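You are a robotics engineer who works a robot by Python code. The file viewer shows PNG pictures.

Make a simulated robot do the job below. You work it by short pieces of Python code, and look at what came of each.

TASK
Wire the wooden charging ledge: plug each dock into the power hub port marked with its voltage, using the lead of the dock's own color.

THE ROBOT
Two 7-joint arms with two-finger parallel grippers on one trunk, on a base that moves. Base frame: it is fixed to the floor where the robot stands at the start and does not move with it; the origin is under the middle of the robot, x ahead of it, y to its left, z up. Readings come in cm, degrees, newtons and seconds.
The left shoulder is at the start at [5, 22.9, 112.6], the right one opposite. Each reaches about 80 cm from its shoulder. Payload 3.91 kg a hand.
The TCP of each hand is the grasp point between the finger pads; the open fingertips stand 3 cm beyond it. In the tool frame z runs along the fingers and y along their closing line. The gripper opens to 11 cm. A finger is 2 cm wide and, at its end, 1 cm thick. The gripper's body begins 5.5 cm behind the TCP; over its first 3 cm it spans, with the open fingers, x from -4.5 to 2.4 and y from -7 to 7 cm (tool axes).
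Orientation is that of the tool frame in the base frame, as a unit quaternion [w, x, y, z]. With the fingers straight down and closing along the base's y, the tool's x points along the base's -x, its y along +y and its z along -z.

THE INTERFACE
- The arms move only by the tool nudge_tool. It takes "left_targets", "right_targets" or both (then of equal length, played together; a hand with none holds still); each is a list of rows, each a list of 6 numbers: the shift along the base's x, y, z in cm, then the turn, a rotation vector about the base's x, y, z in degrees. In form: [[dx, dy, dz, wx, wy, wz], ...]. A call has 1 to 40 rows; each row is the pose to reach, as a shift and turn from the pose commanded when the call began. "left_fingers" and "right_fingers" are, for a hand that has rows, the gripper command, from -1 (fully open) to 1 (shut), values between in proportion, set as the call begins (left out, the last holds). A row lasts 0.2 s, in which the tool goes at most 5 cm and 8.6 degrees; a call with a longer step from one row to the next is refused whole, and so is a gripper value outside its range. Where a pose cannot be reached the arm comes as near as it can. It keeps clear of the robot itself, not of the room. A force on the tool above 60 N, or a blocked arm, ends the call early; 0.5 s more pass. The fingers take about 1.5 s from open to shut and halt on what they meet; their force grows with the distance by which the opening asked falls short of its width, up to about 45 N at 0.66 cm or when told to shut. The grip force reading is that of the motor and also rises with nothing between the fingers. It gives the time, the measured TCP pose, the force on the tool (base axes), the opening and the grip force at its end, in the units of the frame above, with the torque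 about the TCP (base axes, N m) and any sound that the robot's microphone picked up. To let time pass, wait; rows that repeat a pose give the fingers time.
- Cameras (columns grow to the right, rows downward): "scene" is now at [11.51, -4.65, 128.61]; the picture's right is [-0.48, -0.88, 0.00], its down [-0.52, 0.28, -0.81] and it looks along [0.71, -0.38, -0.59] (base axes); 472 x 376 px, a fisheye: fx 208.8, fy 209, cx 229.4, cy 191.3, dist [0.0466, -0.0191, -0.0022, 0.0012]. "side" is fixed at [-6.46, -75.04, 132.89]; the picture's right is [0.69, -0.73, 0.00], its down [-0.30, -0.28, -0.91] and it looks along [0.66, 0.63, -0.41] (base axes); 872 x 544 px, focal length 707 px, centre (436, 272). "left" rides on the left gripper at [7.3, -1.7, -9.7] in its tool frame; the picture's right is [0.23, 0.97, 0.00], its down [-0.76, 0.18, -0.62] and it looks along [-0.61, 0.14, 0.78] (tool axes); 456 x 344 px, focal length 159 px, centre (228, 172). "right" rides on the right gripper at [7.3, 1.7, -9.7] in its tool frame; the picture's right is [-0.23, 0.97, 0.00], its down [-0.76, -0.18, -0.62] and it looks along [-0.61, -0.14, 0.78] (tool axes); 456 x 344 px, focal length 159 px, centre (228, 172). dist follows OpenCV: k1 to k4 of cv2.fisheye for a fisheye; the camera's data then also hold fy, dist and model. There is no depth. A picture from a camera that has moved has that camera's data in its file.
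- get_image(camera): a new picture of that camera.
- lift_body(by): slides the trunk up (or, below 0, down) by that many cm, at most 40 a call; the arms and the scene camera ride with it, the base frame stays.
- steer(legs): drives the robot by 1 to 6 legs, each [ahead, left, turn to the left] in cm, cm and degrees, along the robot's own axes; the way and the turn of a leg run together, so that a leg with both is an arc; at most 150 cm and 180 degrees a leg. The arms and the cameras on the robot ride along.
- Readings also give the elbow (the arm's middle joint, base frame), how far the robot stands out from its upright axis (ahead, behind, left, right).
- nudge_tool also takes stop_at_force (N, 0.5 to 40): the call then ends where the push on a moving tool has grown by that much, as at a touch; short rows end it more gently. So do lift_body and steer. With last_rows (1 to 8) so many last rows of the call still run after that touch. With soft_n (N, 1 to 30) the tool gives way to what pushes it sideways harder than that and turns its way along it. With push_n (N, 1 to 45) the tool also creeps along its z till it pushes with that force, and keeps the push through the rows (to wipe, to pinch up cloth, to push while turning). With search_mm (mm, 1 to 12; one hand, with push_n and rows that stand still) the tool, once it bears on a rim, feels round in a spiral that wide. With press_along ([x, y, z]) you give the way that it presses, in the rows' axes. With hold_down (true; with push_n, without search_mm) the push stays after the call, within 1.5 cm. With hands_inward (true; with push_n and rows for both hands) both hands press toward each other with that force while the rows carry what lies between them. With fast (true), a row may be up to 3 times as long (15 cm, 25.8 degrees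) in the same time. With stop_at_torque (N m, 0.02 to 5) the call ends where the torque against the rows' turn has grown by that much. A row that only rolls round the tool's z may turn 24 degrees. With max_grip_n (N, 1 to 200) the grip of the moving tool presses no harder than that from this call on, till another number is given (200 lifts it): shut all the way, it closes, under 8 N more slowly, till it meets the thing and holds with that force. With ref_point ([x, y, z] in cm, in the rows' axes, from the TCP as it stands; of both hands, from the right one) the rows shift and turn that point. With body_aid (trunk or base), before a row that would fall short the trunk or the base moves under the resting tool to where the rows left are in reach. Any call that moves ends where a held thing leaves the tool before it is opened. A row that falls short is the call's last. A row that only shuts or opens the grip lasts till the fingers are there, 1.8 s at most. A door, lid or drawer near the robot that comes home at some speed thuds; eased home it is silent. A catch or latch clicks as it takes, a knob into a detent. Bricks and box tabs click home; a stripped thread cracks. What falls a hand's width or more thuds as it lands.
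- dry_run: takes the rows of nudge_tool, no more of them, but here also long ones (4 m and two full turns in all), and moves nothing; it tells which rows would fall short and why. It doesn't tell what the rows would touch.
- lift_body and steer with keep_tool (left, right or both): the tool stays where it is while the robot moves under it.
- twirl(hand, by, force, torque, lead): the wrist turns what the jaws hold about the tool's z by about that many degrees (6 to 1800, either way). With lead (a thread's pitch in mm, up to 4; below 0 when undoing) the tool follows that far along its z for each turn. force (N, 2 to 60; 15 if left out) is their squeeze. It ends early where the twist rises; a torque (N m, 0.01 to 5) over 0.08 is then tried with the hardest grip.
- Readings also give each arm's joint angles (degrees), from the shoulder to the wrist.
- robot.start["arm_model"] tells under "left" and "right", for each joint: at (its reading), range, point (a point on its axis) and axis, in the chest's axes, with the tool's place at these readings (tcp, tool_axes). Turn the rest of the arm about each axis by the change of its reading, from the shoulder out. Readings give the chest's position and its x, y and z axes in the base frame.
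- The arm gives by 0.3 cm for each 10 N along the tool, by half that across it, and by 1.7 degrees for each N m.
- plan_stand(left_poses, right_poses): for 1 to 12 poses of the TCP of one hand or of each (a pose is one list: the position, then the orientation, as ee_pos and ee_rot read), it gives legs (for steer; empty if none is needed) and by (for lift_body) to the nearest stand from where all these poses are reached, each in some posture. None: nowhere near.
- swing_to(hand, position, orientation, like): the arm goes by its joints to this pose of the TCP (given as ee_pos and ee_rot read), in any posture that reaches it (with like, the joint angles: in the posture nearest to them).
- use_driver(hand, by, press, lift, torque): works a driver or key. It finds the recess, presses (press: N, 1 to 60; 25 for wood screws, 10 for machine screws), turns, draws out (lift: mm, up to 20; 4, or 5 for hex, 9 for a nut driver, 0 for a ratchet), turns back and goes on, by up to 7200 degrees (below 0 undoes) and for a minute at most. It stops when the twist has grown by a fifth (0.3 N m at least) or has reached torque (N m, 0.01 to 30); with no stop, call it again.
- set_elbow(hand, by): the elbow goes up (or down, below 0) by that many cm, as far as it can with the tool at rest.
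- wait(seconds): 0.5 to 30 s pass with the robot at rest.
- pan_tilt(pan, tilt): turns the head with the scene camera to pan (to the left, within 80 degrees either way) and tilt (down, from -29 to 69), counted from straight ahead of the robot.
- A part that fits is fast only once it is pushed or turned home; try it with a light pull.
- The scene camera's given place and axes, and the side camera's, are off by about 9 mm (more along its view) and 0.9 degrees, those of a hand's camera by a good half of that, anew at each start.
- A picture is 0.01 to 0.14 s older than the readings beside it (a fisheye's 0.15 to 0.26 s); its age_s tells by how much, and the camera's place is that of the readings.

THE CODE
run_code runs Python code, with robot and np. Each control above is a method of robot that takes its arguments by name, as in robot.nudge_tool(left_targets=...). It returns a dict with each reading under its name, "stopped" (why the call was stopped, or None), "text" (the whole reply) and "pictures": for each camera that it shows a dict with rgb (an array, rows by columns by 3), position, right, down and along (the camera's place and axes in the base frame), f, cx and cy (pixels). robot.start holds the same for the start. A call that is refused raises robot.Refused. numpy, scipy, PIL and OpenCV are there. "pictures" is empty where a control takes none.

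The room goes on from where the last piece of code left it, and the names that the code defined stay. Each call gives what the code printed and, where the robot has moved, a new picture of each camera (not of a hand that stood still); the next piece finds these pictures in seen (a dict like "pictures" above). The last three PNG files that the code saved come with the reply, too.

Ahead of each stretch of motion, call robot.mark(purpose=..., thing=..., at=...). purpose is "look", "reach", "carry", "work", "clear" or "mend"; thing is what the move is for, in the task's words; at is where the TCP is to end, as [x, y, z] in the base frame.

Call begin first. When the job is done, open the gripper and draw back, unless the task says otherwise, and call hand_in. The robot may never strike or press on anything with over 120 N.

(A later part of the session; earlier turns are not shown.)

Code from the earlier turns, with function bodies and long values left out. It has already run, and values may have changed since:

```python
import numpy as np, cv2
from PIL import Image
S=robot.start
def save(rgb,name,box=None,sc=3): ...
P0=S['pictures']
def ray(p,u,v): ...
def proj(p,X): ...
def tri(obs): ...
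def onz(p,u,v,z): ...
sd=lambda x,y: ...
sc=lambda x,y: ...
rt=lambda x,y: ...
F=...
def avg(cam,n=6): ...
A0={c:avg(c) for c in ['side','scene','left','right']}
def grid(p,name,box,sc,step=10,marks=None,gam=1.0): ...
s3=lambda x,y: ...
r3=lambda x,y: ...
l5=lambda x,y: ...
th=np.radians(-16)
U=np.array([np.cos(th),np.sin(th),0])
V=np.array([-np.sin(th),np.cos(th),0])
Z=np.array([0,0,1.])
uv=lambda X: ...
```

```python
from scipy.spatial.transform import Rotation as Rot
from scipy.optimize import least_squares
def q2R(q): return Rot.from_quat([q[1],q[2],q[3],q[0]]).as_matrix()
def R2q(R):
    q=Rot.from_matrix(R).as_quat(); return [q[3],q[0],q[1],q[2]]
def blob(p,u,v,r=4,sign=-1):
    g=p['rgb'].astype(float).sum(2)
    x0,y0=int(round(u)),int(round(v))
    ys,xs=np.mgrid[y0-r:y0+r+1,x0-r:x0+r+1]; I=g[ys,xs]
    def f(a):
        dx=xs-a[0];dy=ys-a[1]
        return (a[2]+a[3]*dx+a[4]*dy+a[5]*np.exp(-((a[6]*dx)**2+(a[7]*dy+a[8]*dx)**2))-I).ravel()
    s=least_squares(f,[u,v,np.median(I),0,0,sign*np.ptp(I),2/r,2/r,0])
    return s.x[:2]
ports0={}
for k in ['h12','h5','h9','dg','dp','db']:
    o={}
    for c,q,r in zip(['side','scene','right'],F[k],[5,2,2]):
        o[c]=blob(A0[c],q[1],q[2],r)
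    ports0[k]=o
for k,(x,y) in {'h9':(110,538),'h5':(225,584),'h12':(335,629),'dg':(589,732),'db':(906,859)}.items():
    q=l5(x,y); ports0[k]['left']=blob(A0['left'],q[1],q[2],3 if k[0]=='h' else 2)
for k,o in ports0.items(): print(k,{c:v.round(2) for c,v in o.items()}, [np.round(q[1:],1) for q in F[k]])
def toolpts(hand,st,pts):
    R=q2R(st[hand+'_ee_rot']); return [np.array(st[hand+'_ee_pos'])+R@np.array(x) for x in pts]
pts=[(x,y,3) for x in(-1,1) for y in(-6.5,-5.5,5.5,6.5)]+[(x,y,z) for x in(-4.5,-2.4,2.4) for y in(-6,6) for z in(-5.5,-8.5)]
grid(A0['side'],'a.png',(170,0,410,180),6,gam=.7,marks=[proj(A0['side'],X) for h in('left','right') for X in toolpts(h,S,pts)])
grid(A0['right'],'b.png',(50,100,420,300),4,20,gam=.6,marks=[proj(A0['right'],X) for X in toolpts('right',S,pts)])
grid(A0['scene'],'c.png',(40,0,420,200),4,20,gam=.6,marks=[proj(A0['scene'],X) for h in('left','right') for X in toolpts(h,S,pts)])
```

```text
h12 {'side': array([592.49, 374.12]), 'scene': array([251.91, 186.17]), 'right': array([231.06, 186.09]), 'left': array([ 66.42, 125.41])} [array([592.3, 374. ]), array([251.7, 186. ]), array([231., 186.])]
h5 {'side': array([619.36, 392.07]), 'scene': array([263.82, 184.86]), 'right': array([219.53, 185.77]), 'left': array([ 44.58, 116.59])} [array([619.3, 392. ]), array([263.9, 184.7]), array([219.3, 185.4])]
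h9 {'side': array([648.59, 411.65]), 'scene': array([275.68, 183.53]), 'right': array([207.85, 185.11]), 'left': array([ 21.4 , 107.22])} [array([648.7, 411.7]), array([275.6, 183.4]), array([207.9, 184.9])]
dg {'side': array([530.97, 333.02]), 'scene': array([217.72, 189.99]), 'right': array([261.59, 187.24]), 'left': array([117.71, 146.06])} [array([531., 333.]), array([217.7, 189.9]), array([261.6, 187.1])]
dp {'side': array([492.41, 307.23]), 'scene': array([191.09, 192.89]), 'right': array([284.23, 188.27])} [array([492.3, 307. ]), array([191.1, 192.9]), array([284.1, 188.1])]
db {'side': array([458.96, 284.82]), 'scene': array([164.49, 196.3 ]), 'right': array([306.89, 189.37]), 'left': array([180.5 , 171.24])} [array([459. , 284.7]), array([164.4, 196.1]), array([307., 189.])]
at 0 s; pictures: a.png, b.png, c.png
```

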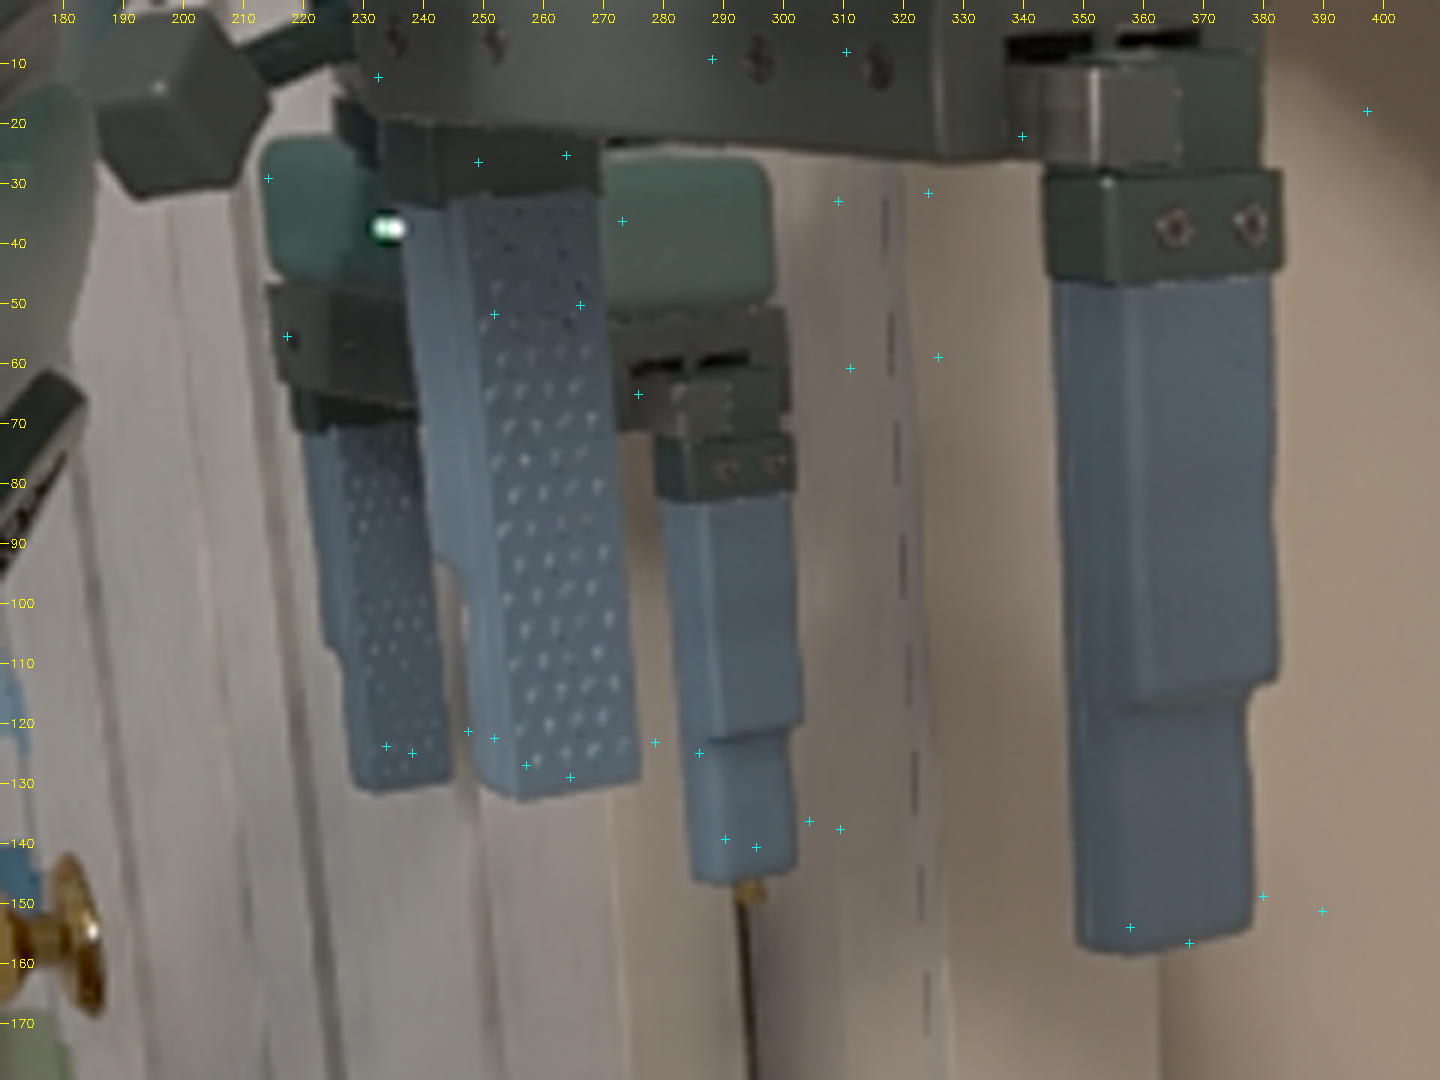

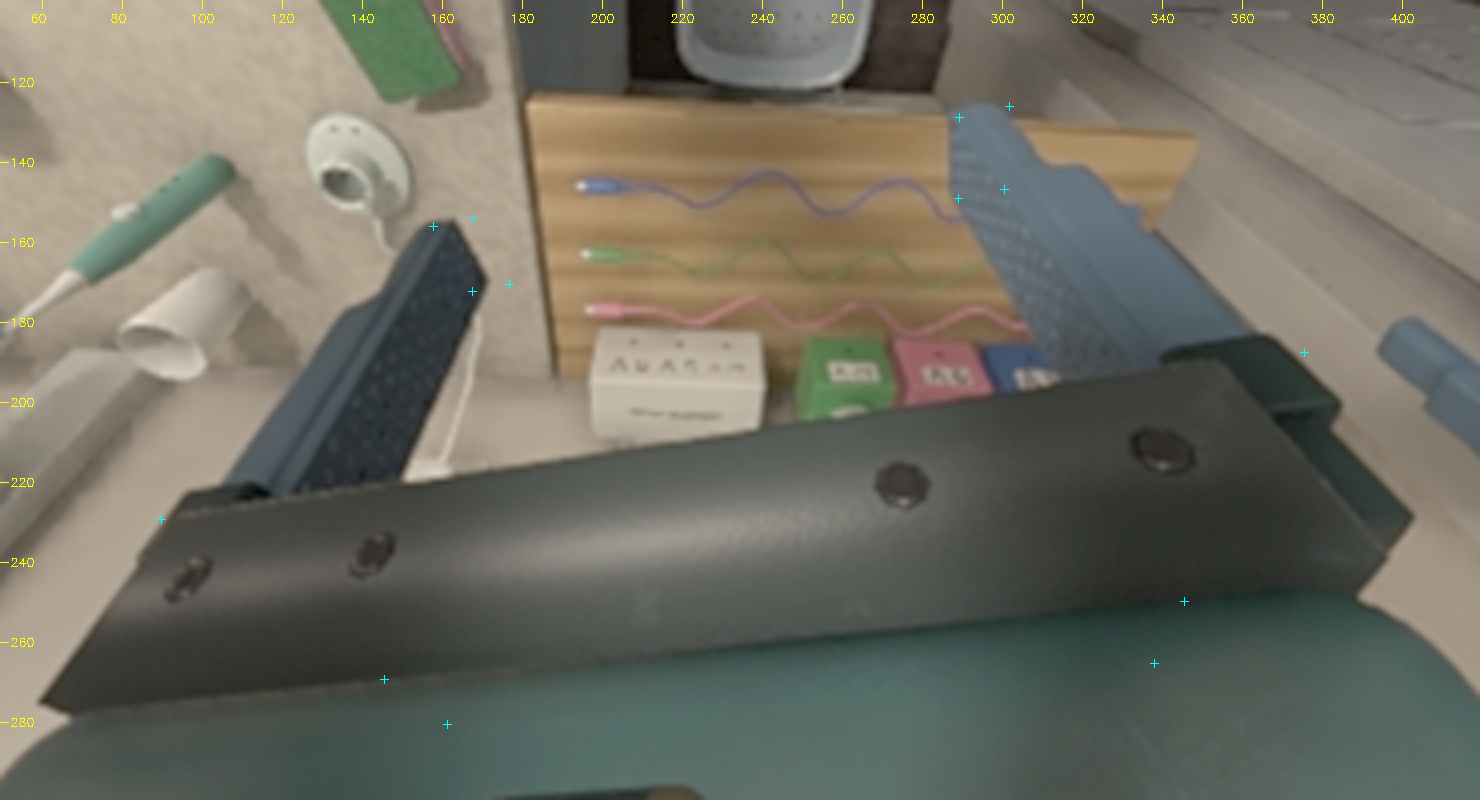

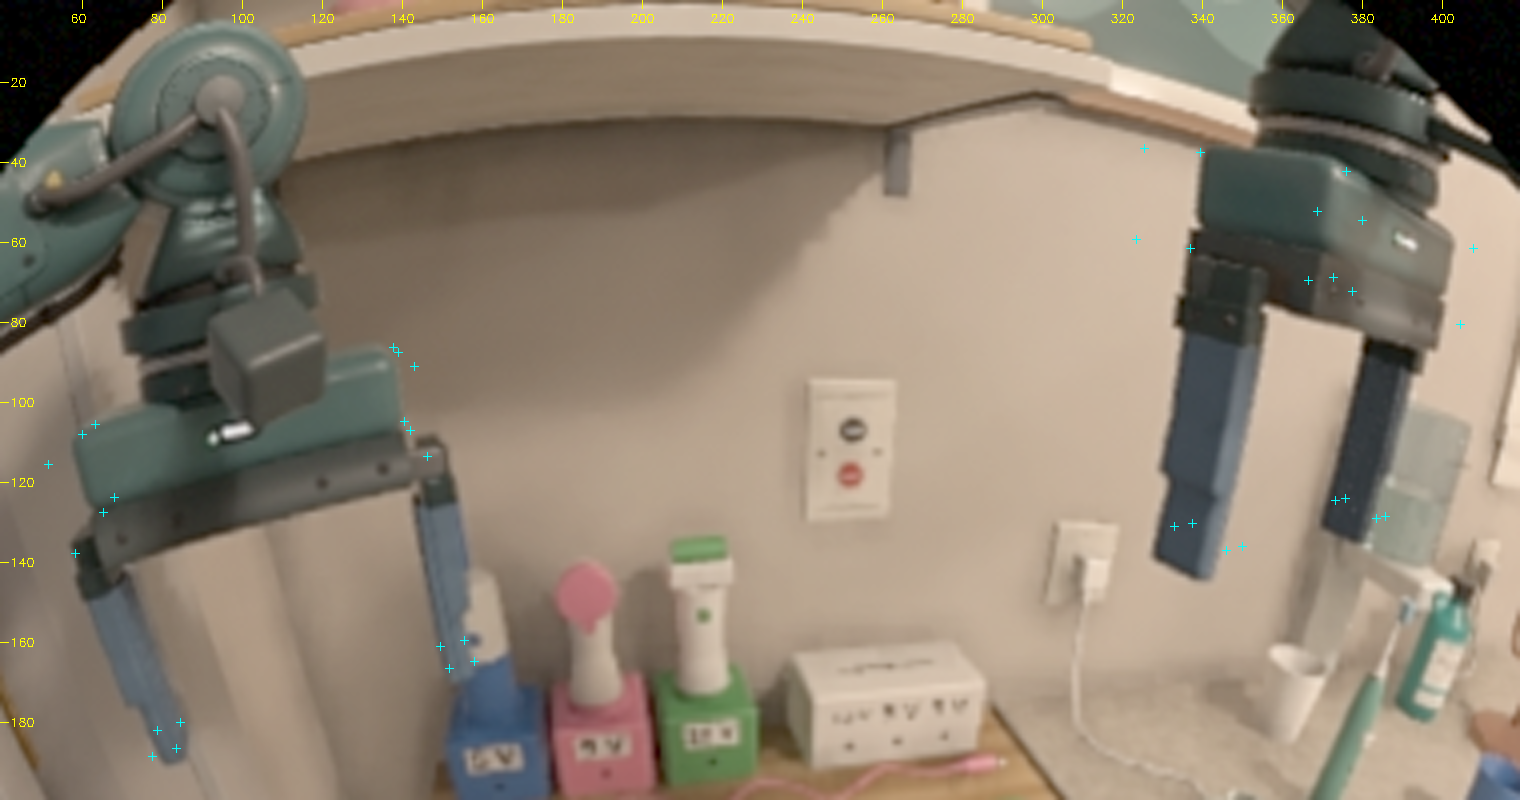

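```python
CAMS=['side','scene','left','right']
def corr(p,c):
    R=np.array([p['right'],p['down'],p['along']],float).T
    R2=R@Rot.from_rotvec(np.radians(c[3:])).as_matrix()
    q=dict(p); q['position']=np.array(p['position'])+R@c[:3]; q['right'],q['down'],q['along']=R2.T; return q
OBS=[]   # (cam,pic,name or fixed point,uv,sigma)
for k,o in ports0.items():
    for c,w in o.items(): OBS.append((c,A0[c],k,w,.15))
def addtool(cam,pic,hand,st,L,sig):
    for t,w in L: OBS.append((cam,pic,toolpts(hand,st,[t])[0],np.array(w,float),sig))
addtool('side',A0['side'],'right',S,[((1,-5.5,3),(349,157)),((1,-6.5,3),(357.5,159)),((-1,-6.5,3),(378.5,154)),((1,6.5,3),(249,130.5)),((1,5.5,3),(256,133)),((-1,5.5,3),(276.5,129.5))],1.5)
addtool('side',A0['side'],'left',S,[((1,-5.5,3),(285,146)),((1,-6.5,3),(290,147.3)),((-1,-6.5,3),(302.5,144.5)),((1,6.5,3),(228.5,130.5)),((1,5.5,3),(232,132)),((-1,5.5,3),(245,129.7))],1.2)
addtool('right',A0['right'],'right',S,[((1,5.5,3),(287,127.5)),((1,6.5,3),(299,125)),((-1,5.5,3),(287,148)),((1,-5.5,3),(163,154.3)),((-1,-5.5,3),(171.5,170)),((1,-6.5,3),(154.5,156))],1.)
addtool('scene',A0['scene'],'right',S,[((-1,6.5,3),(327.5,139)),((1,6.5,3),(340.5,145)),((-1,-5.5,3),(370,131)),((1,-5.5,3),(379,135.5))],1.5)
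addtool('scene',A0['scene'],'left',S,[((1,6.5,3),(80,191)),((1,5.5,3),(85,189))],1.5)
for n,a,b in [('test',(672.5,158),(252.6,106.7)),('reset',(667.5,192),(251.9,118.2))]:
    OBS.append(('side',A0['side'],n,np.array(a),.7)); OBS.append(('scene',A0['scene'],n,np.array(b),.4))
for c,q in [('side',(551,241)),('scene',(215.3,153.3)),('left',l5(432,914)[1:])]: OBS.append((c,A0[c],'gbtn',np.array(q),.4))
for c,q in [('scene',s3(709,987)),('right',r3(737,252)),('left',l5(947,211))]: OBS.append((c,A0[c],'spa',np.array(q[1:]),.5))
for c,q in [('side',sd(48,645)),('scene',sc(63,967)),('right',rt(1260,172)),('left',l5(1187,585))]: OBS.append((c,A0[c],'cFL',np.array(q[1:]),.8))
PT={}; CC={c:np.zeros(6) for c in CAMS}
def BA(verbose=True):
    names=sorted({o[2] for o in OBS if isinstance(o[2],str)})
    for n in names:
        if n not in PT: PT[n]=tri([(o[1],*o[3]) for o in OBS if isinstance(o[2],str) and o[2]==n])[0]
    x0=np.concatenate([CC[c] for c in CAMS]+[PT[n] for n in names])
    def f(x):
        r=[];cache={}
        for c,p,n,w,s in OBS:
            i=CAMS.index(c)
            if id(p) not in cache: cache[id(p)]=corr(p,x[6*i:6*i+6])
            X=x[24+3*names.index(n):][:3] if isinstance(n,str) else n
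            r.append((proj(cache[id(p)],X)-w)/s)
        r+= [x[:12]/.6,x[12:24]/.35]
        return np.concatenate(r)
    s=least_squares(f,x0); x=s.x
    sg=np.sqrt(np.diag(np.linalg.inv(s.jac.T@s.jac)))
    for i,c in enumerate(CAMS): CC[c]=x[6*i:6*i+6]
    for i,n in enumerate(names): PT[n]=x[24+3*i:27+3*i]
    if verbose:
        print('chi2',2*s.cost,len(s.fun)-len(x))
        for i,c in enumerate(CAMS): print(c,CC[c].round(2),sg[6*i:6*i+6].round(2))
        for i,n in enumerate(names): print(n,uv(PT[n]).round(2),sg[24+3*i:27+3*i].round(2))
    return s
s=BA()
C0={c:corr(A0[c],CC[c]) for c in CAMS}
def onplane(p,u,v,n,d0):
    o,d=ray(p,u,v); return o+d*(d0-o@n)/(d@n)
uf=np.mean([uv(PT[k])[0] for k in ports0])
for n,w in {'hubBL':(574.5,377),'hubBR':(671,443.5),'hubTR':(680,386),'gBR':(549.5,359),'gTR':(552.5,313),'gTL':(517,292),'bTL':(448,250),'bTR':(475,265),'bBL':(447.5,289.5)}.items():
    print(n,uv(onplane(C0['side'],*w,U,uf)).round(2))
```

```text
chi2 41.499726354461174 89
side [ 0.55  0.65 -0.44  0.9   0.26 -0.07] [0.12 0.13 0.33 0.12 0.12 0.2 ]
scene [ 0.4  -0.66 -0.87 -0.18  0.06 -0.66] [0.21 0.16 0.13 0.23 0.24 0.11]
left [-0.42  0.28 -0.39 -0.19 -0.27 -0.05] [0.19 0.19 0.17 0.23 0.22 0.14]
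right [0.22 0.09 0.23 0.28 0.35 0.03] [0.06 0.07 0.08 0.2  0.14 0.12]
cFL [45.7  14.78 85.96] [0.24 0.24 0.27]
db [67.84  7.81 88.45] [0.29 0.16 0.24]
dg [ 67.79 -10.04  88.39] [0.26 0.12 0.24]
dp [67.8  -1.13 88.44] [0.27 0.13 0.24]
gbtn [ 70.15  -9.96 100.89] [0.25 0.12 0.19]
h12 [ 67.75 -21.95  88.37] [0.25 0.13 0.24]
h5 [ 67.74 -26.43  88.36] [0.25 0.14 0.25]
h9 [ 67.71 -30.9   88.34] [0.25 0.15 0.26]
reset [ 75.32 -22.91 109.95] [0.3  0.15 0.19]
spa [ 43.49 -13.06  17.33] [0.42 0.33 1.54]
test [ 75.34 -22.94 113.8 ] [0.29 0.15 0.18]
hubBL [ 67.77 -18.96  86.38]
hubBR [ 67.77 -34.36  86.34]
hubTR [ 67.77 -34.32  93.45]
gBR [ 67.77 -14.11  86.5 ]
gTR [ 67.77 -14.02  93.06]
gTL [67.77 -6.63 93.01]
bTL [67.77 10.94 93.1 ]
bTR [67.77  3.5  93.28]
bBL [67.77 10.97 86.44]
at 0 s; pictures: none, as the robot has not moved
```

```python
zl=86.1
for n,ws in {'gR':[(586,451),(592.7,456.3),(610.3,470.5),(616.3,475.6)],'pR':[(630,432.5),(638.3,438.3),(656.5,451.5),(663,456)],'bR':[(531.5,472),(538.7,478.8),(555.8,494.5),(562,500)],
 'pL':[(443,297),(439.2,294.5),(431.8,289.5)],'gL':[(409,305.3),(405.5,302.5),(398.6,297)],'bL':[(362.5,316.3),(359.6,313.5),(353.2,307.6)]}.items():
    print(n,[uv(onz(C0['side'],*w,zl+.62)).round(2) for w in ws])
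for n,ws in {'pL':[(940,818),(985,838),(998,843)],'gL':[(978,752),(1027,770),(1040,776)],'bL':[(1030,650),(1085,668),(1098,673)],'pR':[(93,460),(14,428)]}.items():
    print('left',n,[uv(onz(C0['left'],*l5(*w)[1:],zl+.62)).round(2) for w in ws])
# devices
for n,w,v0 in [('flosser front',(470,230),7.8),('flosser back',(498,230),7.8),('fl top',(486,168),7.8),('fl tip',(481.5,117),7.8),('brush centre',(506,202),-1.1),('brush low',(508,219),-1.1),('brush top',(506,186),-1.1),('shaver top',(566,197),-10)]:
    print(n,uv(onplane(C0['side'],*w,V,v0)).round(1))
print('shelf',uv(onplane(C0['scene'],200,29,U,76)).round(1)); zs=uv(onplane(C0['scene'],200,29,U,76))[2]
print([uv(onz(C0['scene'],*w,zs)).round(1) for w in [(200,9),(316,22),(120,19)]])
print('corner',uv(onplane(C0['side'],451,150,U,76)).round(1))
AM=S['arm_model']
def fk(hand,q,chest=None):
    m=AM[hand]; R=np.eye(3); t=np.zeros(3); pts=[]
    for i in range(7):
        a=np.array(m['axis'][i]);p=np.array(m['point'][i])
        pts.append(R@p+t)
        Ri=Rot.from_rotvec(a/np.linalg.norm(a)*np.radians(q[i]-m['at'][i])).as_matrix()
        t=t+R@(p-Ri@p); R=R@Ri
    c=np.array(S['chest position'] if chest is None else chest)
    return R@np.array(m['tcp'])+t+c, R@np.array(m['tool_axes']).T, np.array(pts)+c
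W=lambda u,v,z:u*U+v*V+z*Z
Rd=np.diag([-1.,1,-1])
def ori(yaw,pitch,roll=0):
    # yaw: plug direction from +u (left positive); pitch: fingers lean toward the plug tip; roll about the plug axis
    return (Rot.from_euler('z',np.degrees(th)+yaw,degrees=True)*Rot.from_euler('x',roll,degrees=True)*Rot.from_euler('y',-pitch,degrees=True)).as_matrix()@Rd
def row(p0,R0,p,R): return list(np.array(p)-p0)+list(np.degrees(Rot.from_matrix(R@R0.T).as_rotvec()))
for h in ['right','left']:
  p0=np.array(S[h+'_ee_pos']);R0=q2R(S[h+'_ee_rot'])
  for n,(p,R) in {'pR':(W(64.7,-32,89),ori(-90,25)),'h9':(W(64,-31,91),ori(0,25)),'pL':(W(64.5,9,89),ori(90,25)),'dp':(W(64,-1,91),ori(0,25)),'bR':(W(51.5,-32,89),ori(-90,25)),'bL':(W(51.5,9,89),ori(90,25))}.items():
    r=robot.dry_run(**{h+'_targets':[row(p0,R0,p,R)]}); print(h,n,r['text'])
print(r.keys())
```

```text
gR [array([ 58.76, -31.11,  86.72]), array([ 58.76, -32.12,  86.72]), array([ 58.74, -34.7 ,  86.72]), array([ 58.7 , -35.57,  86.72])]
pR [array([ 65.01, -31.09,  86.72]), array([ 65.03, -32.29,  86.72]), array([ 65.  , -34.87,  86.72]), array([ 65.02, -35.74,  86.72])]
bR [array([ 51.83, -30.9 ,  86.72]), array([ 51.81, -32.07,  86.72]), array([ 51.8 , -34.68,  86.72]), array([ 51.81, -35.56,  86.72])]
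pL [array([65.42,  8.46, 86.72]), array([65.39,  9.53, 86.72]), array([65.34, 11.69, 86.72])]
gL [array([59.57,  8.53, 86.72]), array([59.58,  9.64, 86.72]), array([59.59, 11.87, 86.72])]
bL [array([52.06,  8.72, 86.72]), array([52.09,  9.75, 86.72]), array([52.1 , 12.  , 86.72])]
left pL [array([65.24,  8.78, 86.72]), array([65.33, 11.78, 86.72]), array([65.29, 12.65, 86.72])]
left gL [array([59.69,  9.07, 86.72]), array([59.43, 12.05, 86.72]), array([59.43, 12.89, 86.72])]
left bL [array([52.5 ,  9.16, 86.72]), array([51.99, 12.16, 86.72]), array([51.91, 12.9 , 86.72])]
left pR [array([ 65.08, -32.31,  86.72]), array([ 65.14, -35.12,  86.72])]
flosser front [69.6  7.8 97. ]
flosser back [74.8  7.8 96.1]
fl top [ 72.2   7.8 106.1]
fl tip [ 71.1   7.8 113.5]
brush centre [ 69.4  -1.1 103.8]
brush low [ 69.9  -1.1 101.3]
brush top [ 69.3  -1.1 106. ]
shaver top [ 72.1 -10.  106.4]
shelf [ 76.   -7.  137.7]
[array([ 48.6,  -4.8, 137.7]), array([ 48.3, -25.3, 137.7]), array([ 49.7,   8.2, 137.7])]
corner [ 76.   23.6 105. ]
right pR every row is in reach
right h9 every row is in reach
right pL right hand would fall short: row 1 (row 1: joint 1, 7 at its end (1 is at the shoulder); short by 23.7 cm and 32.0 degrees; another posture of the arm reaches the last pose; with body_aid the robot looks for a place from which the rows are in reach)
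right dp right hand would fall short: row 1 (row 1: joint 1, 2 at its end (1 is at the shoulder); short by 5.8 cm and 4.0 degrees; another posture of the arm reaches the last pose; with body_aid the robot looks for a place from which the rows are in reach)
right bR every row is in reach
right bL right hand would fall short: row 1 (row 1: joint 1, 7 at its end (1 is at the shoulder); short by 13.1 cm and 20.0 degrees; another posture of the arm reaches the last pose; with body_aid the robot looks for a place from which the rows are in reach)
left pR left hand would fall short: row 1 (row 1: joint 2 at its end (1 is at the shoulder); short by 32.0 cm and 62.0 degrees; no clear posture reaches the last pose from here; it does with the base 21.2 cm ahead and -21.2 to the left; with body_aid the robot looks for a place from which the rows are in reach)
left h9 left hand would fall short: row 1 (row 1: joint 2 at its end (1 is at the shoulder); short by 32.9 cm and 18.0 degrees; no clear posture reaches the last pose from here; it does with the base 0.0 cm ahead and -30.0 to the left; with body_aid the robot looks for a place from which the rows are in reach)
left pL left hand would fall short: row 1 (row 1: joint 2 at its end (1 is at the shoulder); short by 11.5 cm and 24.0 degrees; no clear posture reaches the last pose from here; it does with the base 20.0 cm ahead and 0.0 to the left; with body_aid the robot looks for a place from which the rows are in reach)
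left dp left hand would fall short: row 1 (row 1: joint 2 at its end (1 is at the shoulder); short by 4.7 cm and 4.0 degrees; no clear posture reaches the last pose from here; it does with the base 10.0 cm ahead and 0.0 to the left; it does with the tool turned by [-8.0, -29.0, 0.0] degrees about the base axes; with body_aid the robot looks for a place from which the rows are in reach)
left bR left hand would fall short: row 1 (row 1: joint 2 at its end (1 is at the shoulder); short by 23.6 cm and 50.0 degrees; no clear posture reaches the last pose from here; it does with the base 0.0 cm ahead and -20.0 to the left; with body_aid the robot looks for a place from which the rows are in reach)
left bL every row is in reach
dict_keys(['stopped', 'text', 'every row is in reach', 'pictures'])
at 0 s; pictures: scene, side
```

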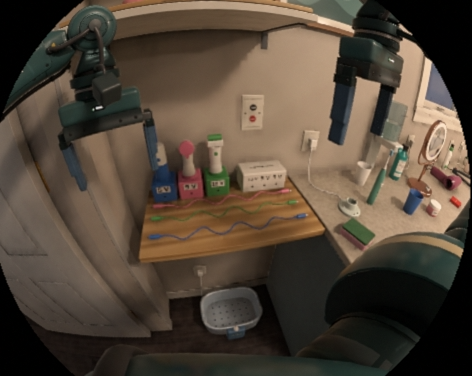

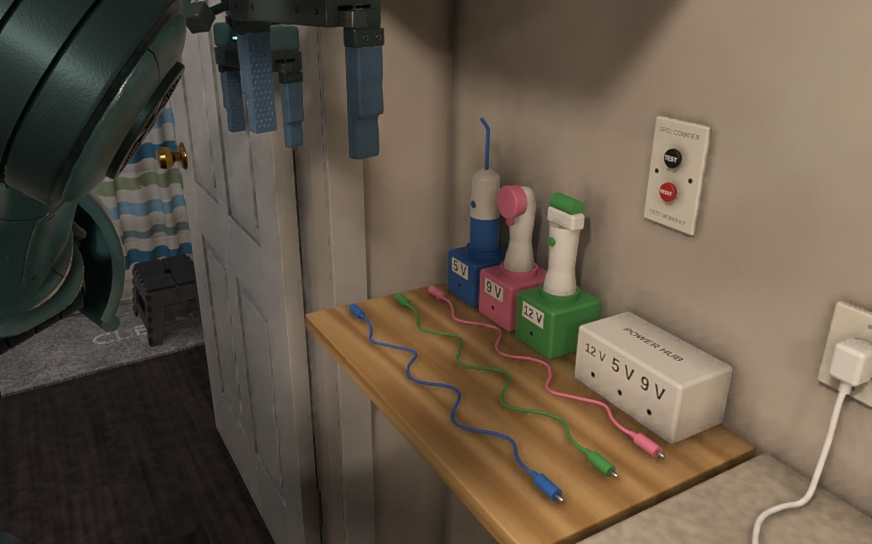

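```python
print('wheels',[uv(onz(C0['right'],*r3(*w)[1:],6)).round(1) for w in [(770,130),(840,125),(970,78),(1030,65)]])
print('counter edge',[uv(onz(C0['right'],*r3(*w)[1:],85)).round(1) for w in [(490,0),(500,60),(540,370)]], 'cab',[uv(onz(C0['right'],*r3(*w)[1:],0)).round(1) for w in [(608,92),(620,360)]])
def ik(hand,p,R,q0,chest=None,wreg=.02):
    rg=np.array(AM[hand]['range'])
    def f(q):
        a,b,_=fk(hand,q,chest); return np.r_[a-p,np.degrees(Rot.from_matrix(b@R.T).as_rotvec())*.5,wreg*.1*(q-q0)]
    s=least_squares(f,np.clip(q0,rg[:,0]+.01,rg[:,1]-.01),bounds=(rg[:,0],rg[:,1])); return s.x,np.linalg.norm(s.fun[:6])
PI=20
seqs={'left':[(W(56,8,100),ori(80,PI)),(W(64,9.8,89),ori(90,PI,-6)),(W(64,-1,91),ori(0,PI)),(W(59.5,9.8,89),ori(90,PI)),(W(64,-10,91),ori(0,PI)),(W(52,9.8,89),ori(90,PI)),(W(64,7.8,91),ori(0,PI))],
'right':[(W(56,-32,100),ori(-80,PI)),(W(64,-32.6,89),ori(-90,PI,6)),(W(64,-31,91),ori(0,PI)),(W(58.7,-32.6,89),ori(-90,PI)),(W(64,-22,91),ori(0,PI)),(W(52,-32.6,89),ori(-90,PI)),(W(64,-26.4,91),ori(0,PI))]}
print(uv(ori(90,PI,-6)[:,2]),uv(ori(-90,PI,6)[:,2]))
for (bu,bv,hd,dz) in [(8,-6,-16,0),(8,-6,-16,8),(6,-4,-20,0),(6,-8,-16,0)]:
    print('==',bu,bv,hd,dz)
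    Rb=Rot.from_euler('z',hd,degrees=True).as_matrix(); tb=W(bu,bv,dz)
    for h in seqs:
        p0=np.array(S[h+'_ee_pos']);R0=q2R(S[h+'_ee_rot'])
        T=[(Rb.T@(p-tb),Rb.T@R) for p,R in seqs[h]]
        r=robot.dry_run(**{h+'_targets':[row(p0,R0,p,R) for p,R in T]}); print(h,r['text'])
        q=np.array(S[h+'_joint angles']); pp,RR=p0,R0
        for p,R in T:
            for t in np.linspace(0,1,6)[1:]:
                q,e=ik(h,pp+(p-pp)*t,Rot.from_rotvec(Rot.from_matrix(R@RR.T).as_rotvec()*t).as_matrix()@RR,q)
            pp,RR=p,R
            print('   ',q.round(0),round(e,2),uv(Rb@fk(h,q)[2][3]+tb).round(0))
```

```text
wheels [array([22.7, -7.6,  6. ]), array([21.2,  6.7,  6. ]), array([12.7, 30.5,  6. ]), array([10.3, 41.4,  6. ])]
counter edge [array([ 18.7, -39.3,  85. ]), array([ 21.7, -39.2,  85. ]), array([ 45. , -39.4,  85. ])] cab [array([ 18.3, -41.6,   0. ]), array([ 74.9, -40.8,   0. ])]
[ 0.09822463  0.34202014 -0.93454489] [ 0.09822463 -0.34202014 -0.93454489]
== 8 -6 -16 0
left every row is in reach
    [ 111.   24. -109.   93.  -82.   96.  -35.] 0.0 [ 40.  28. 122.]
    [  98.   18. -115.   74.  -92.   84.  -34.] 0.0 [ 43.  24. 116.]
    [ 100.   17. -112.   84.  -97.   65. -109.] 0.0 [ 43.  24. 117.]
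    [ 100.   20. -116.   82.  -87.   87.  -31.] 0.0 [ 42.  26. 117.]
    [  98.    2. -109.   71.  -95.   68. -108.] 0.0 [ 44.  16. 116.]
    [ 104.   26. -118.  102.  -88.   85.  -18.] 0.0 [ 41.  29. 119.]
    [ 104.   30. -116.   91.  -97.   61. -115.] 0.0 [ 40.  31. 118.]
right right hand would fall short: row 2, 3, 4, 5, 6 (row 2: joint 1, 2 at its end (1 is at the shoulder); short by 5.6 cm and 5.0 degrees; another posture of the arm reaches the last pose; with body_aid the robot looks for a place from which the rows are in reach)
    [-50. 147.  44. 100. -75.  80. -49.] 0.0 [ 34. -45. 129.]
    [-66. 147.  45.  89. -86.  68. -39.] 3.43 [ 38. -45. 122.]
    [ -66.  140.   48.   94.  -89.   51. -128.] 0.0 [ 36. -48. 121.]
    [-66. 147.  45.  93. -83.  73. -38.] 1.4 [ 38. -45. 122.]
    [ -66.  147.   51.   97.  -92.   51. -116.] 2.35 [ 38. -45. 122.]
    [-65. 142.  46. 107. -88.  76. -28.] 0.0 [ 37. -47. 122.]
    [ -66.  146.   48.   93.  -89.   50. -122.] 0.0 [ 38. -45. 122.]
== 8 -6 -16 8
left every row is in reach
    [ 103.   23. -112.   94.  -89.   90.  -32.] 0.0 [ 42.  27. 126.]
    [  89.   15. -117.   68.  -98.   78.  -32.] 0.0 [ 43.  23. 119.]
    [  93.   14. -117.   80. -103.   57. -106.] 0.0 [ 44.  22. 121.]
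    [  91.   18. -118.   77.  -93.   80.  -30.] 0.0 [ 43.  25. 120.]
    [  90.   -1. -115.   66. -100.   61. -106.] 0.0 [ 44.  14. 120.]
    [  94.   24. -120.   97.  -96.   80.  -16.] 0.0 [ 42.  28. 121.]
    [  97.   26. -122.   87. -103.   52. -111.] 0.0 [ 41.  29. 123.]
right right hand would fall short: row 2, 3, 4, 5, 6, 7 (row 2: joint 1, 2 at its end (1 is at the shoulder); short by 10.6 cm and 9.0 degrees; another posture of the arm reaches the last pose; with body_aid the robot looks for a place from which the rows are in reach)
    [-60. 147.  44. 101. -83.  73. -43.] 0.0 [ 37. -45. 133.]
    [-66. 147.  35.  93. -89.  54. -35.] 7.22 [ 38. -45. 130.]
    [ -66.  147.   31.   94.  -90.   32. -121.] 1.69 [ 38. -45. 130.]
    [-66. 147.  34.  98. -86.  58. -35.] 5.32 [ 38. -45. 130.]
    [ -66.  147.   40.  101.  -98.   38. -110.] 6.09 [ 38. -45. 130.]
    [-66. 147.  33. 107. -90.  60. -24.] 2.42 [ 38. -45. 130.]
    [ -66.  147.   36.   98.  -95.   36. -114.] 3.77 [ 38. -45. 130.]
== 6 -4 -20 0
left every row is in reach
    [ 111.   25. -109.   90.  -82.   97.  -35.] 0.0 [ 41.  28. 122.]
    [  98.   19. -115.   71.  -92.   84.  -34.] 0.0 [ 43.  25. 116.]
    [ 100.   18. -112.   81.  -97.   66. -110.] 0.0 [ 43.  24. 117.]
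    [ 100.   22. -116.   79.  -87.   87.  -31.] 0.0 [ 42.  26. 117.]
    [  97.    2. -110.   66.  -95.   68. -109.] 0.0 [ 43.  16. 116.]
    [ 104.   27. -118.   99.  -87.   86.  -17.] 0.0 [ 41.  29. 118.]
    [ 104.   31. -116.   89.  -97.   62. -115.] 0.0 [ 40.  31. 118.]
right right hand would fall short: row 2, 3, 4, 5, 6, 7 (row 2: joint 1, 2 at its end (1 is at the shoulder); short by 11.3 cm and 10.0 degrees; another posture of the arm reaches the last pose; with body_aid the robot looks for a place from which the rows are in reach)
    [-61. 147.  58.  90. -82.  87. -54.] 0.0 [ 32. -44. 124.]
    [-66. 147.  46.  87. -87.  65. -45.] 6.43 [ 33. -45. 122.]
    [ -66.  147.   45.   85.  -79.   46. -138.] 0.7 [ 33. -45. 122.]
    [-66. 147.  47.  90. -84.  71. -44.] 4.18 [ 33. -45. 122.]
    [ -66.  147.   52.   95.  -89.   48. -124.] 5.06 [ 33. -45. 122.]
    [-66. 147.  46.  99. -86.  74. -36.] 0.38 [ 33. -45. 122.]
    [ -66.  147.   49.   90.  -85.   47. -130.] 2.75 [ 33. -45. 122.]
== 6 -8 -16 0
left every row is in reach
    [ 110.   25. -109.   90.  -84.   96.  -40.] 0.0 [ 38.  26. 122.]
    [  97.   18. -114.   68.  -93.   84.  -39.] 0.0 [ 41.  23. 115.]
    [  99.   18. -111.   80.  -97.   65. -115.] 0.0 [ 41.  23. 117.]
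    [  99.   22. -115.   77.  -89.   87.  -36.] 0.0 [ 40.  24. 116.]
    [  97.    4. -109.   68.  -95.   67. -112.] 0.0 [ 42.  15. 116.]
    [ 103.   28. -117.   98.  -89.   86.  -23.] 0.0 [ 39.  28. 118.]
    [ 102.   31. -114.   87.  -96.   61. -121.] 0.0 [ 38.  29. 117.]
right right hand would fall short: row 2, 3, 4, 5, 6, 7 (row 2: joint 1, 2 at its end (1 is at the shoulder); short by 10.0 cm and 9.0 degrees; another posture of the arm reaches the last pose; with body_aid the robot looks for a place from which the rows are in reach)
    [-59. 147.  56.  94. -80.  87. -48.] 0.0 [ 35. -47. 125.]
    [-66. 147.  46.  88. -87.  67. -39.] 5.57 [ 36. -47. 122.]
    [ -66.  146.   46.   88.  -84.   48. -129.] 0.0 [ 36. -47. 122.]
    [-66. 147.  47.  92. -83.  73. -39.] 3.51 [ 36. -47. 122.]
    [ -66.  147.   52.   96.  -91.   50. -117.] 4.64 [ 36. -47. 122.]
    [-66. 147.  47. 102. -85.  75. -29.] 0.13 [ 36. -47. 122.]
    [ -66.  147.   49.   92.  -88.   49. -123.] 2.07 [ 36. -47. 122.]
at 0 s; pictures: scene, side
```

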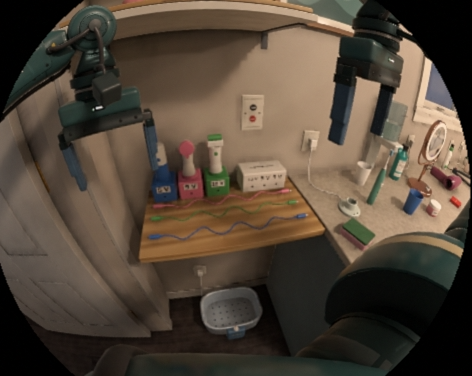

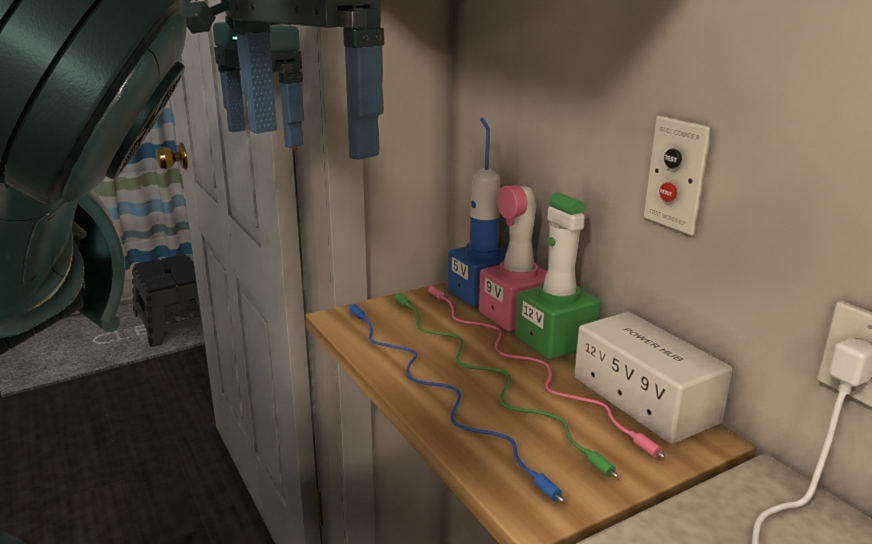

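```python
from scipy.spatial.transform import Slerp
from scipy.ndimage import gaussian_filter1d
ST=dict(S)
def upd(r,show=True):
    for k in r:
        if k not in('pictures',): ST[k]=r[k]
    if show:
        print('stopped:',r['stopped'],'t',r.get('time_s'))
        for h in('left','right'):
            if h+'_ee_pos' in r: print(h,'uv',uv(np.array(r[h+'_ee_pos'])).round(2),'F',uv(np.array(r[h+'_wrist_force'])).round(1),'gap',r[h+'_finger_gap'],r[h+'_finger_force'],'q',r[h+'_joint angles'],'elbow',uv(np.array(r[h+'_elbow'])).round(0))
        for k in r:
            if k not in S and k!='pictures': print(k,':',r[k])
    return r
CMD={h:(np.array(AM[h]['tcp'])+[0,0,112.53],np.array(AM[h]['tool_axes']).T) for h in('left','right')}
def smooth_path(start,wps,vmax=3.,wmax=7.,n=None,blend=.06):
    ps=np.array([start[0]]+[w[0] for w in wps]); Rs=Rot.from_matrix([start[1]]+[w[1] for w in wps])
    seg=[max(np.linalg.norm(ps[i+1]-ps[i])/(wps[i][2] if len(wps[i])>2 else vmax),np.degrees((Rs[i+1]*Rs[i].inv()).magnitude())/wmax,1e-3) for i in range(len(wps))]
    T=np.r_[0,np.cumsum(seg)]
    N=n or int(np.ceil(T[-1]))+2
    v=np.ones(N); v[0]=v[-1]=.35
    if N>4: v[1]=v[-2]=.7
    t=np.cumsum(v)/v.sum()*T[-1]; t[-1]=T[-1]
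    tt=np.linspace(-T[-1],2*T[-1],901)
    def pos(x): return np.array([np.interp(x,T,ps[:,k]) for k in range(3)]).T
    P=np.where((tt<0)[:,None],2*ps[0]-pos(-tt),np.where((tt>T[-1])[:,None],2*ps[-1]-pos(2*T[-1]-tt),pos(tt)))
    P=gaussian_filter1d(P,300*blend,axis=0)
    P=np.array([np.interp(t,tt,P[:,k]) for k in range(3)]).T
    return list(zip(P,Slerp(T,Rs)(t).as_matrix()))
fcmd=lambda g:float(np.clip(1-2*g/11,-1,1))
def move(paths,gaps={},dry=False,vmax=3.,wmax=7.,blend=.05,n=None,hold=0,show=True,**kw):
    N=n or max(len(smooth_path(CMD[h],w,vmax,wmax)) for h,w in paths.items())
    a={};end={}
    for h,w in paths.items():
        P=smooth_path(CMD[h],w,vmax,wmax,N,blend); P+=[P[-1]]*hold
        a[h+'_targets']=[[float(x) for x in row(*CMD[h],p,R)] for p,R in P]; end[h]=P[-1]
    if dry: print(N,robot.dry_run(**a)['text']); return
    for h,g in gaps.items(): a[h+'_fingers']=fcmd(g)
    r=upd(robot.nudge_tool(**a,**kw),show)
    for h in paths:
        CMD[h]=end[h] if r['stopped'] is None else (np.array(r[h+'_ee_pos']),q2R(r[h+'_ee_rot']))
    return r
# mount of the hand cameras as given (tool frame), from the start data
MOUNT={}
for h in('left','right'):
    p=A0[h]; Rc=np.array([p['right'],p['down'],p['along']]).T
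    MOUNT[h]=(CMD[h][1].T@(p['position']-CMD[h][0]),CMD[h][1].T@Rc); print(h,p['position'],P0[h]['position'],MOUNT[h][0].round(3),MOUNT[h][1].T.round(4))
robot.mark(purpose='reach',thing='pink lead, left plug',at=list(W(64,9.8,89)))
r=move({'left':[(np.array([43,3,106.]),ori(16+40,9))]},{'left':4.4})
d=W(6,-5,0); a=np.radians(-16); M=np.array([[np.sin(a),-(1-np.cos(a))],[1-np.cos(a),np.sin(a)]])/a; leg=np.linalg.solve(M,d[:2]); print(leg)
r=upd(robot.steer(legs=[[float(leg[0]),float(leg[1]),-16]])); print(r['text'])
```

```text
left [ 34.35  -3.24 126.12] [ 34.35  -3.24 126.12] [ 7.296 -1.674 -9.624] [[ 2.265e-01  9.741e-01  3.000e-04]
 [-7.619e-01  1.773e-01 -6.229e-01]
 [-6.068e-01  1.408e-01  7.822e-01]]
right [ 17.39 -31.81 133.39] [ 17.39 -31.81 133.39] [ 7.309  1.718 -9.703] [[-0.2274  0.9739  0.001 ]
 [-0.7625 -0.1773 -0.6221]
 [-0.6056 -0.1422  0.7831]]
stopped: None t 2.1
left uv [ 40.42  14.79 105.85] F [0.6 0.9 0.5] gap 4.43 0.0 q [117.6, 16.6, -100.4, 96.9, -72.1, 89.3, -63.0] elbow [ 22.  38. 126.]
right uv [ 33.11 -25.44 123.75] F [ 0.2  0.6 -0.2] gap 11.0 0.0 q [15.7, 122.7, 27.6, 111.8, -39.8, 112.3, -144.0] elbow [ 15. -46. 130.]
left joints allow a turn about the tool's z of : [110.0, -260.0]
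[ 5.2628265  -5.80522321]
stopped: None t 3.7
left uv [ 48.83  -1.92 106.06] F [-0.1 -0.4  0.3] gap 4.43 0.1 q [117.6, 16.6, -100.3, 96.8, -72.1, 89.4, -63.1] elbow [ 38.  25. 126.]
right uv [ 30.61 -38.65 123.64] F [ 1.  -0.6  0.4] gap 11.0 0.1 q [15.7, 122.7, 27.6, 111.8, -39.8, 112.3, -144.0] elbow [  8. -54. 130.]
time_s: 3.7
left_ee_pos: [46.41, -15.31, 106.06]
left_ee_rot: [0.078, -0.206, 0.975, 0.017]
left_wrist_force: [-0.2, -0.4, 0.3]
left_wrist_torque: [-0.01, 0.03, 0.0]
left_finger_gap: 4.43
left_finger_force: 0.1
left_joint angles: [117.6, 16.6, -100.3, 96.8, -72.1, 89.4, -63.1]
left_elbow: [43.38, 13.64, 126.22]
right_ee_pos: [18.77, -45.59, 123.64]
right_ee_rot: [-0.001, 0.139, 0.99, 0.0]
right_wrist_force: [0.8, -0.9, 0.4]
right_wrist_torque: [-0.02, -0.01, 0.0]
right_finger_gap: 11.0
right_finger_force: 0.1
right_joint angles: [15.7, 122.7, 27.6, 111.8, -39.8, 112.3, -144.0]
right_elbow: [-7.24, -53.73, 129.84]
trunk travel left (down, up): [-34.6, 15.7]
robot x, y, heading: [4.35, -6.66, -15.9]
stands out: [47.7, 29.5, 35.6, 55.9]
chest position: [4.27, -6.47, 112.58]
chest axes: [[0.9614, -0.2753, 0.0], [0.2753, 0.9614, 0.0003], [0.0, -0.0003, 1.0]]
head pan, tilt: [-28.5, 36.4]
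at 4 s; pictures: scene, right, left, side
```

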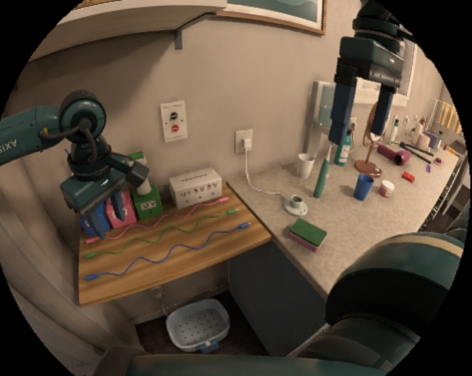

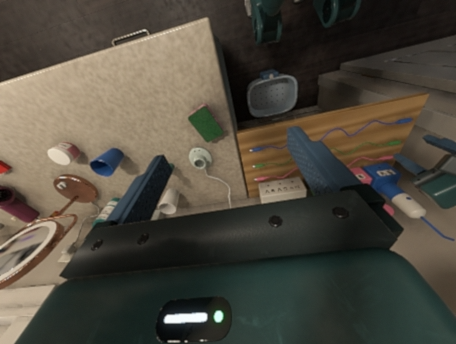

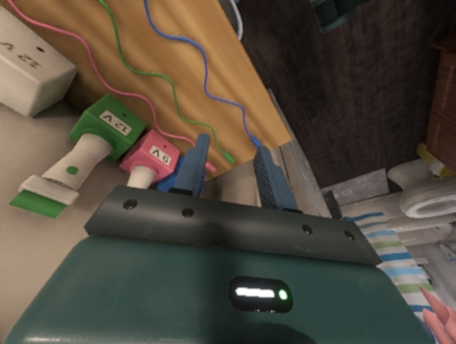

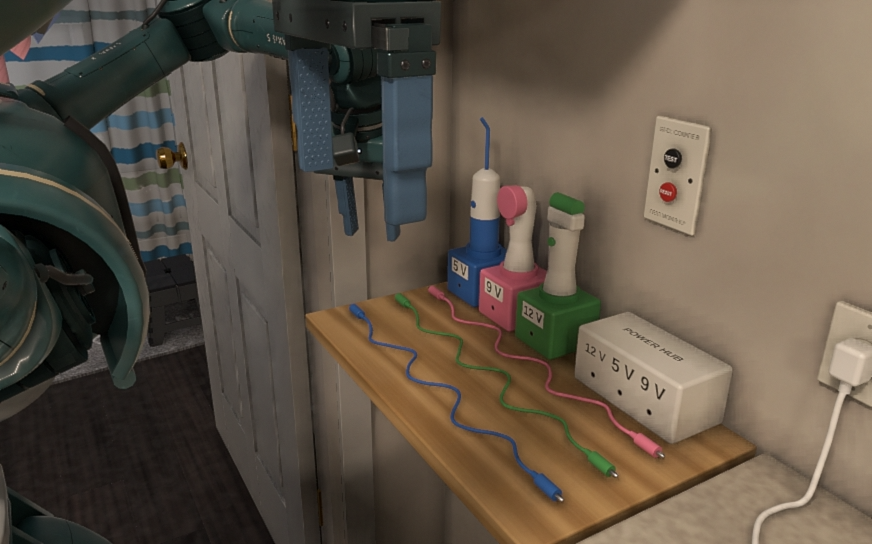

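```python
def mk(s):
    r=np.array([s*1.7,7.3,0]);r/=np.linalg.norm(r); hz=np.array([-7.3,s*1.7,0]);hz/=np.linalg.norm(hz)
    a=hz*.6225+Z*np.sqrt(1-.6225**2); return np.array([7.3,-s*1.7,-9.68]),np.array([r,np.cross(a,r),a]).T
MOUNT={'left':mk(1),'right':mk(-1)}
def tpose(h,p):
    Rc=Rot.from_matrix(np.array([p['right'],p['down'],p['along']]).T).as_matrix(); R=Rc@MOUNT[h][1].T
    return np.array(p['position'])-R@MOUNT[h][0],R
A1={c:avg(c) for c in CAMS}
for h in('left','right'):
    CMD[h]=tpose(h,A1[h]); print(h,CMD[h][0].round(2),ST[h+'_ee_pos'],np.round(row(*CMD[h],ST[h+'_ee_pos'],q2R(ST[h+'_ee_rot'])),2))
PORTS=['h12','h5','h9','dg','dp','db']
cp=lambda c,p:corr(p,CC[c])
def tp(h,p,pts):
    t,R=tpose(h,p); return [t+R@np.array(x,float) for x in pts]
def tips(g): return [(x,y,3) for x in(-1,1) for y in(-g/2-1,-g/2,g/2,g/2+1)]
grid(A1['left'],'a.png',(0,0,330,220),5,10,gam=.7,marks=[proj(cp('left',A1['left']),X) for X in [PT[k] for k in PT]+tp('left',A1['left'],tips(4.43))])
grid(A1['side'],'b.png',(280,100,460,260),7,10,gam=.7,marks=[proj(cp('side',A1['side']),X) for X in tp('left',A1['left'],tips(4.43))+tp('right',A1['right'],tips(11))])
grid(A1['scene'],'c.png',(60,90,280,310),6,10,gam=.7,marks=[proj(cp('scene',A1['scene']),X) for X in [PT[k] for k in PT]])
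```

```text
left [ 46.37 -15.35 106.03] [46.41, -15.31, 106.06] [ 0.04  0.04  0.03  0.13  0.06 -0.02]
right [ 18.76 -45.49 123.57] [18.77, -45.59, 123.64] [ 0.01 -0.1   0.07  0.05  0.07  0.07]
at 4 s; pictures: a.png, b.png, c.png
```

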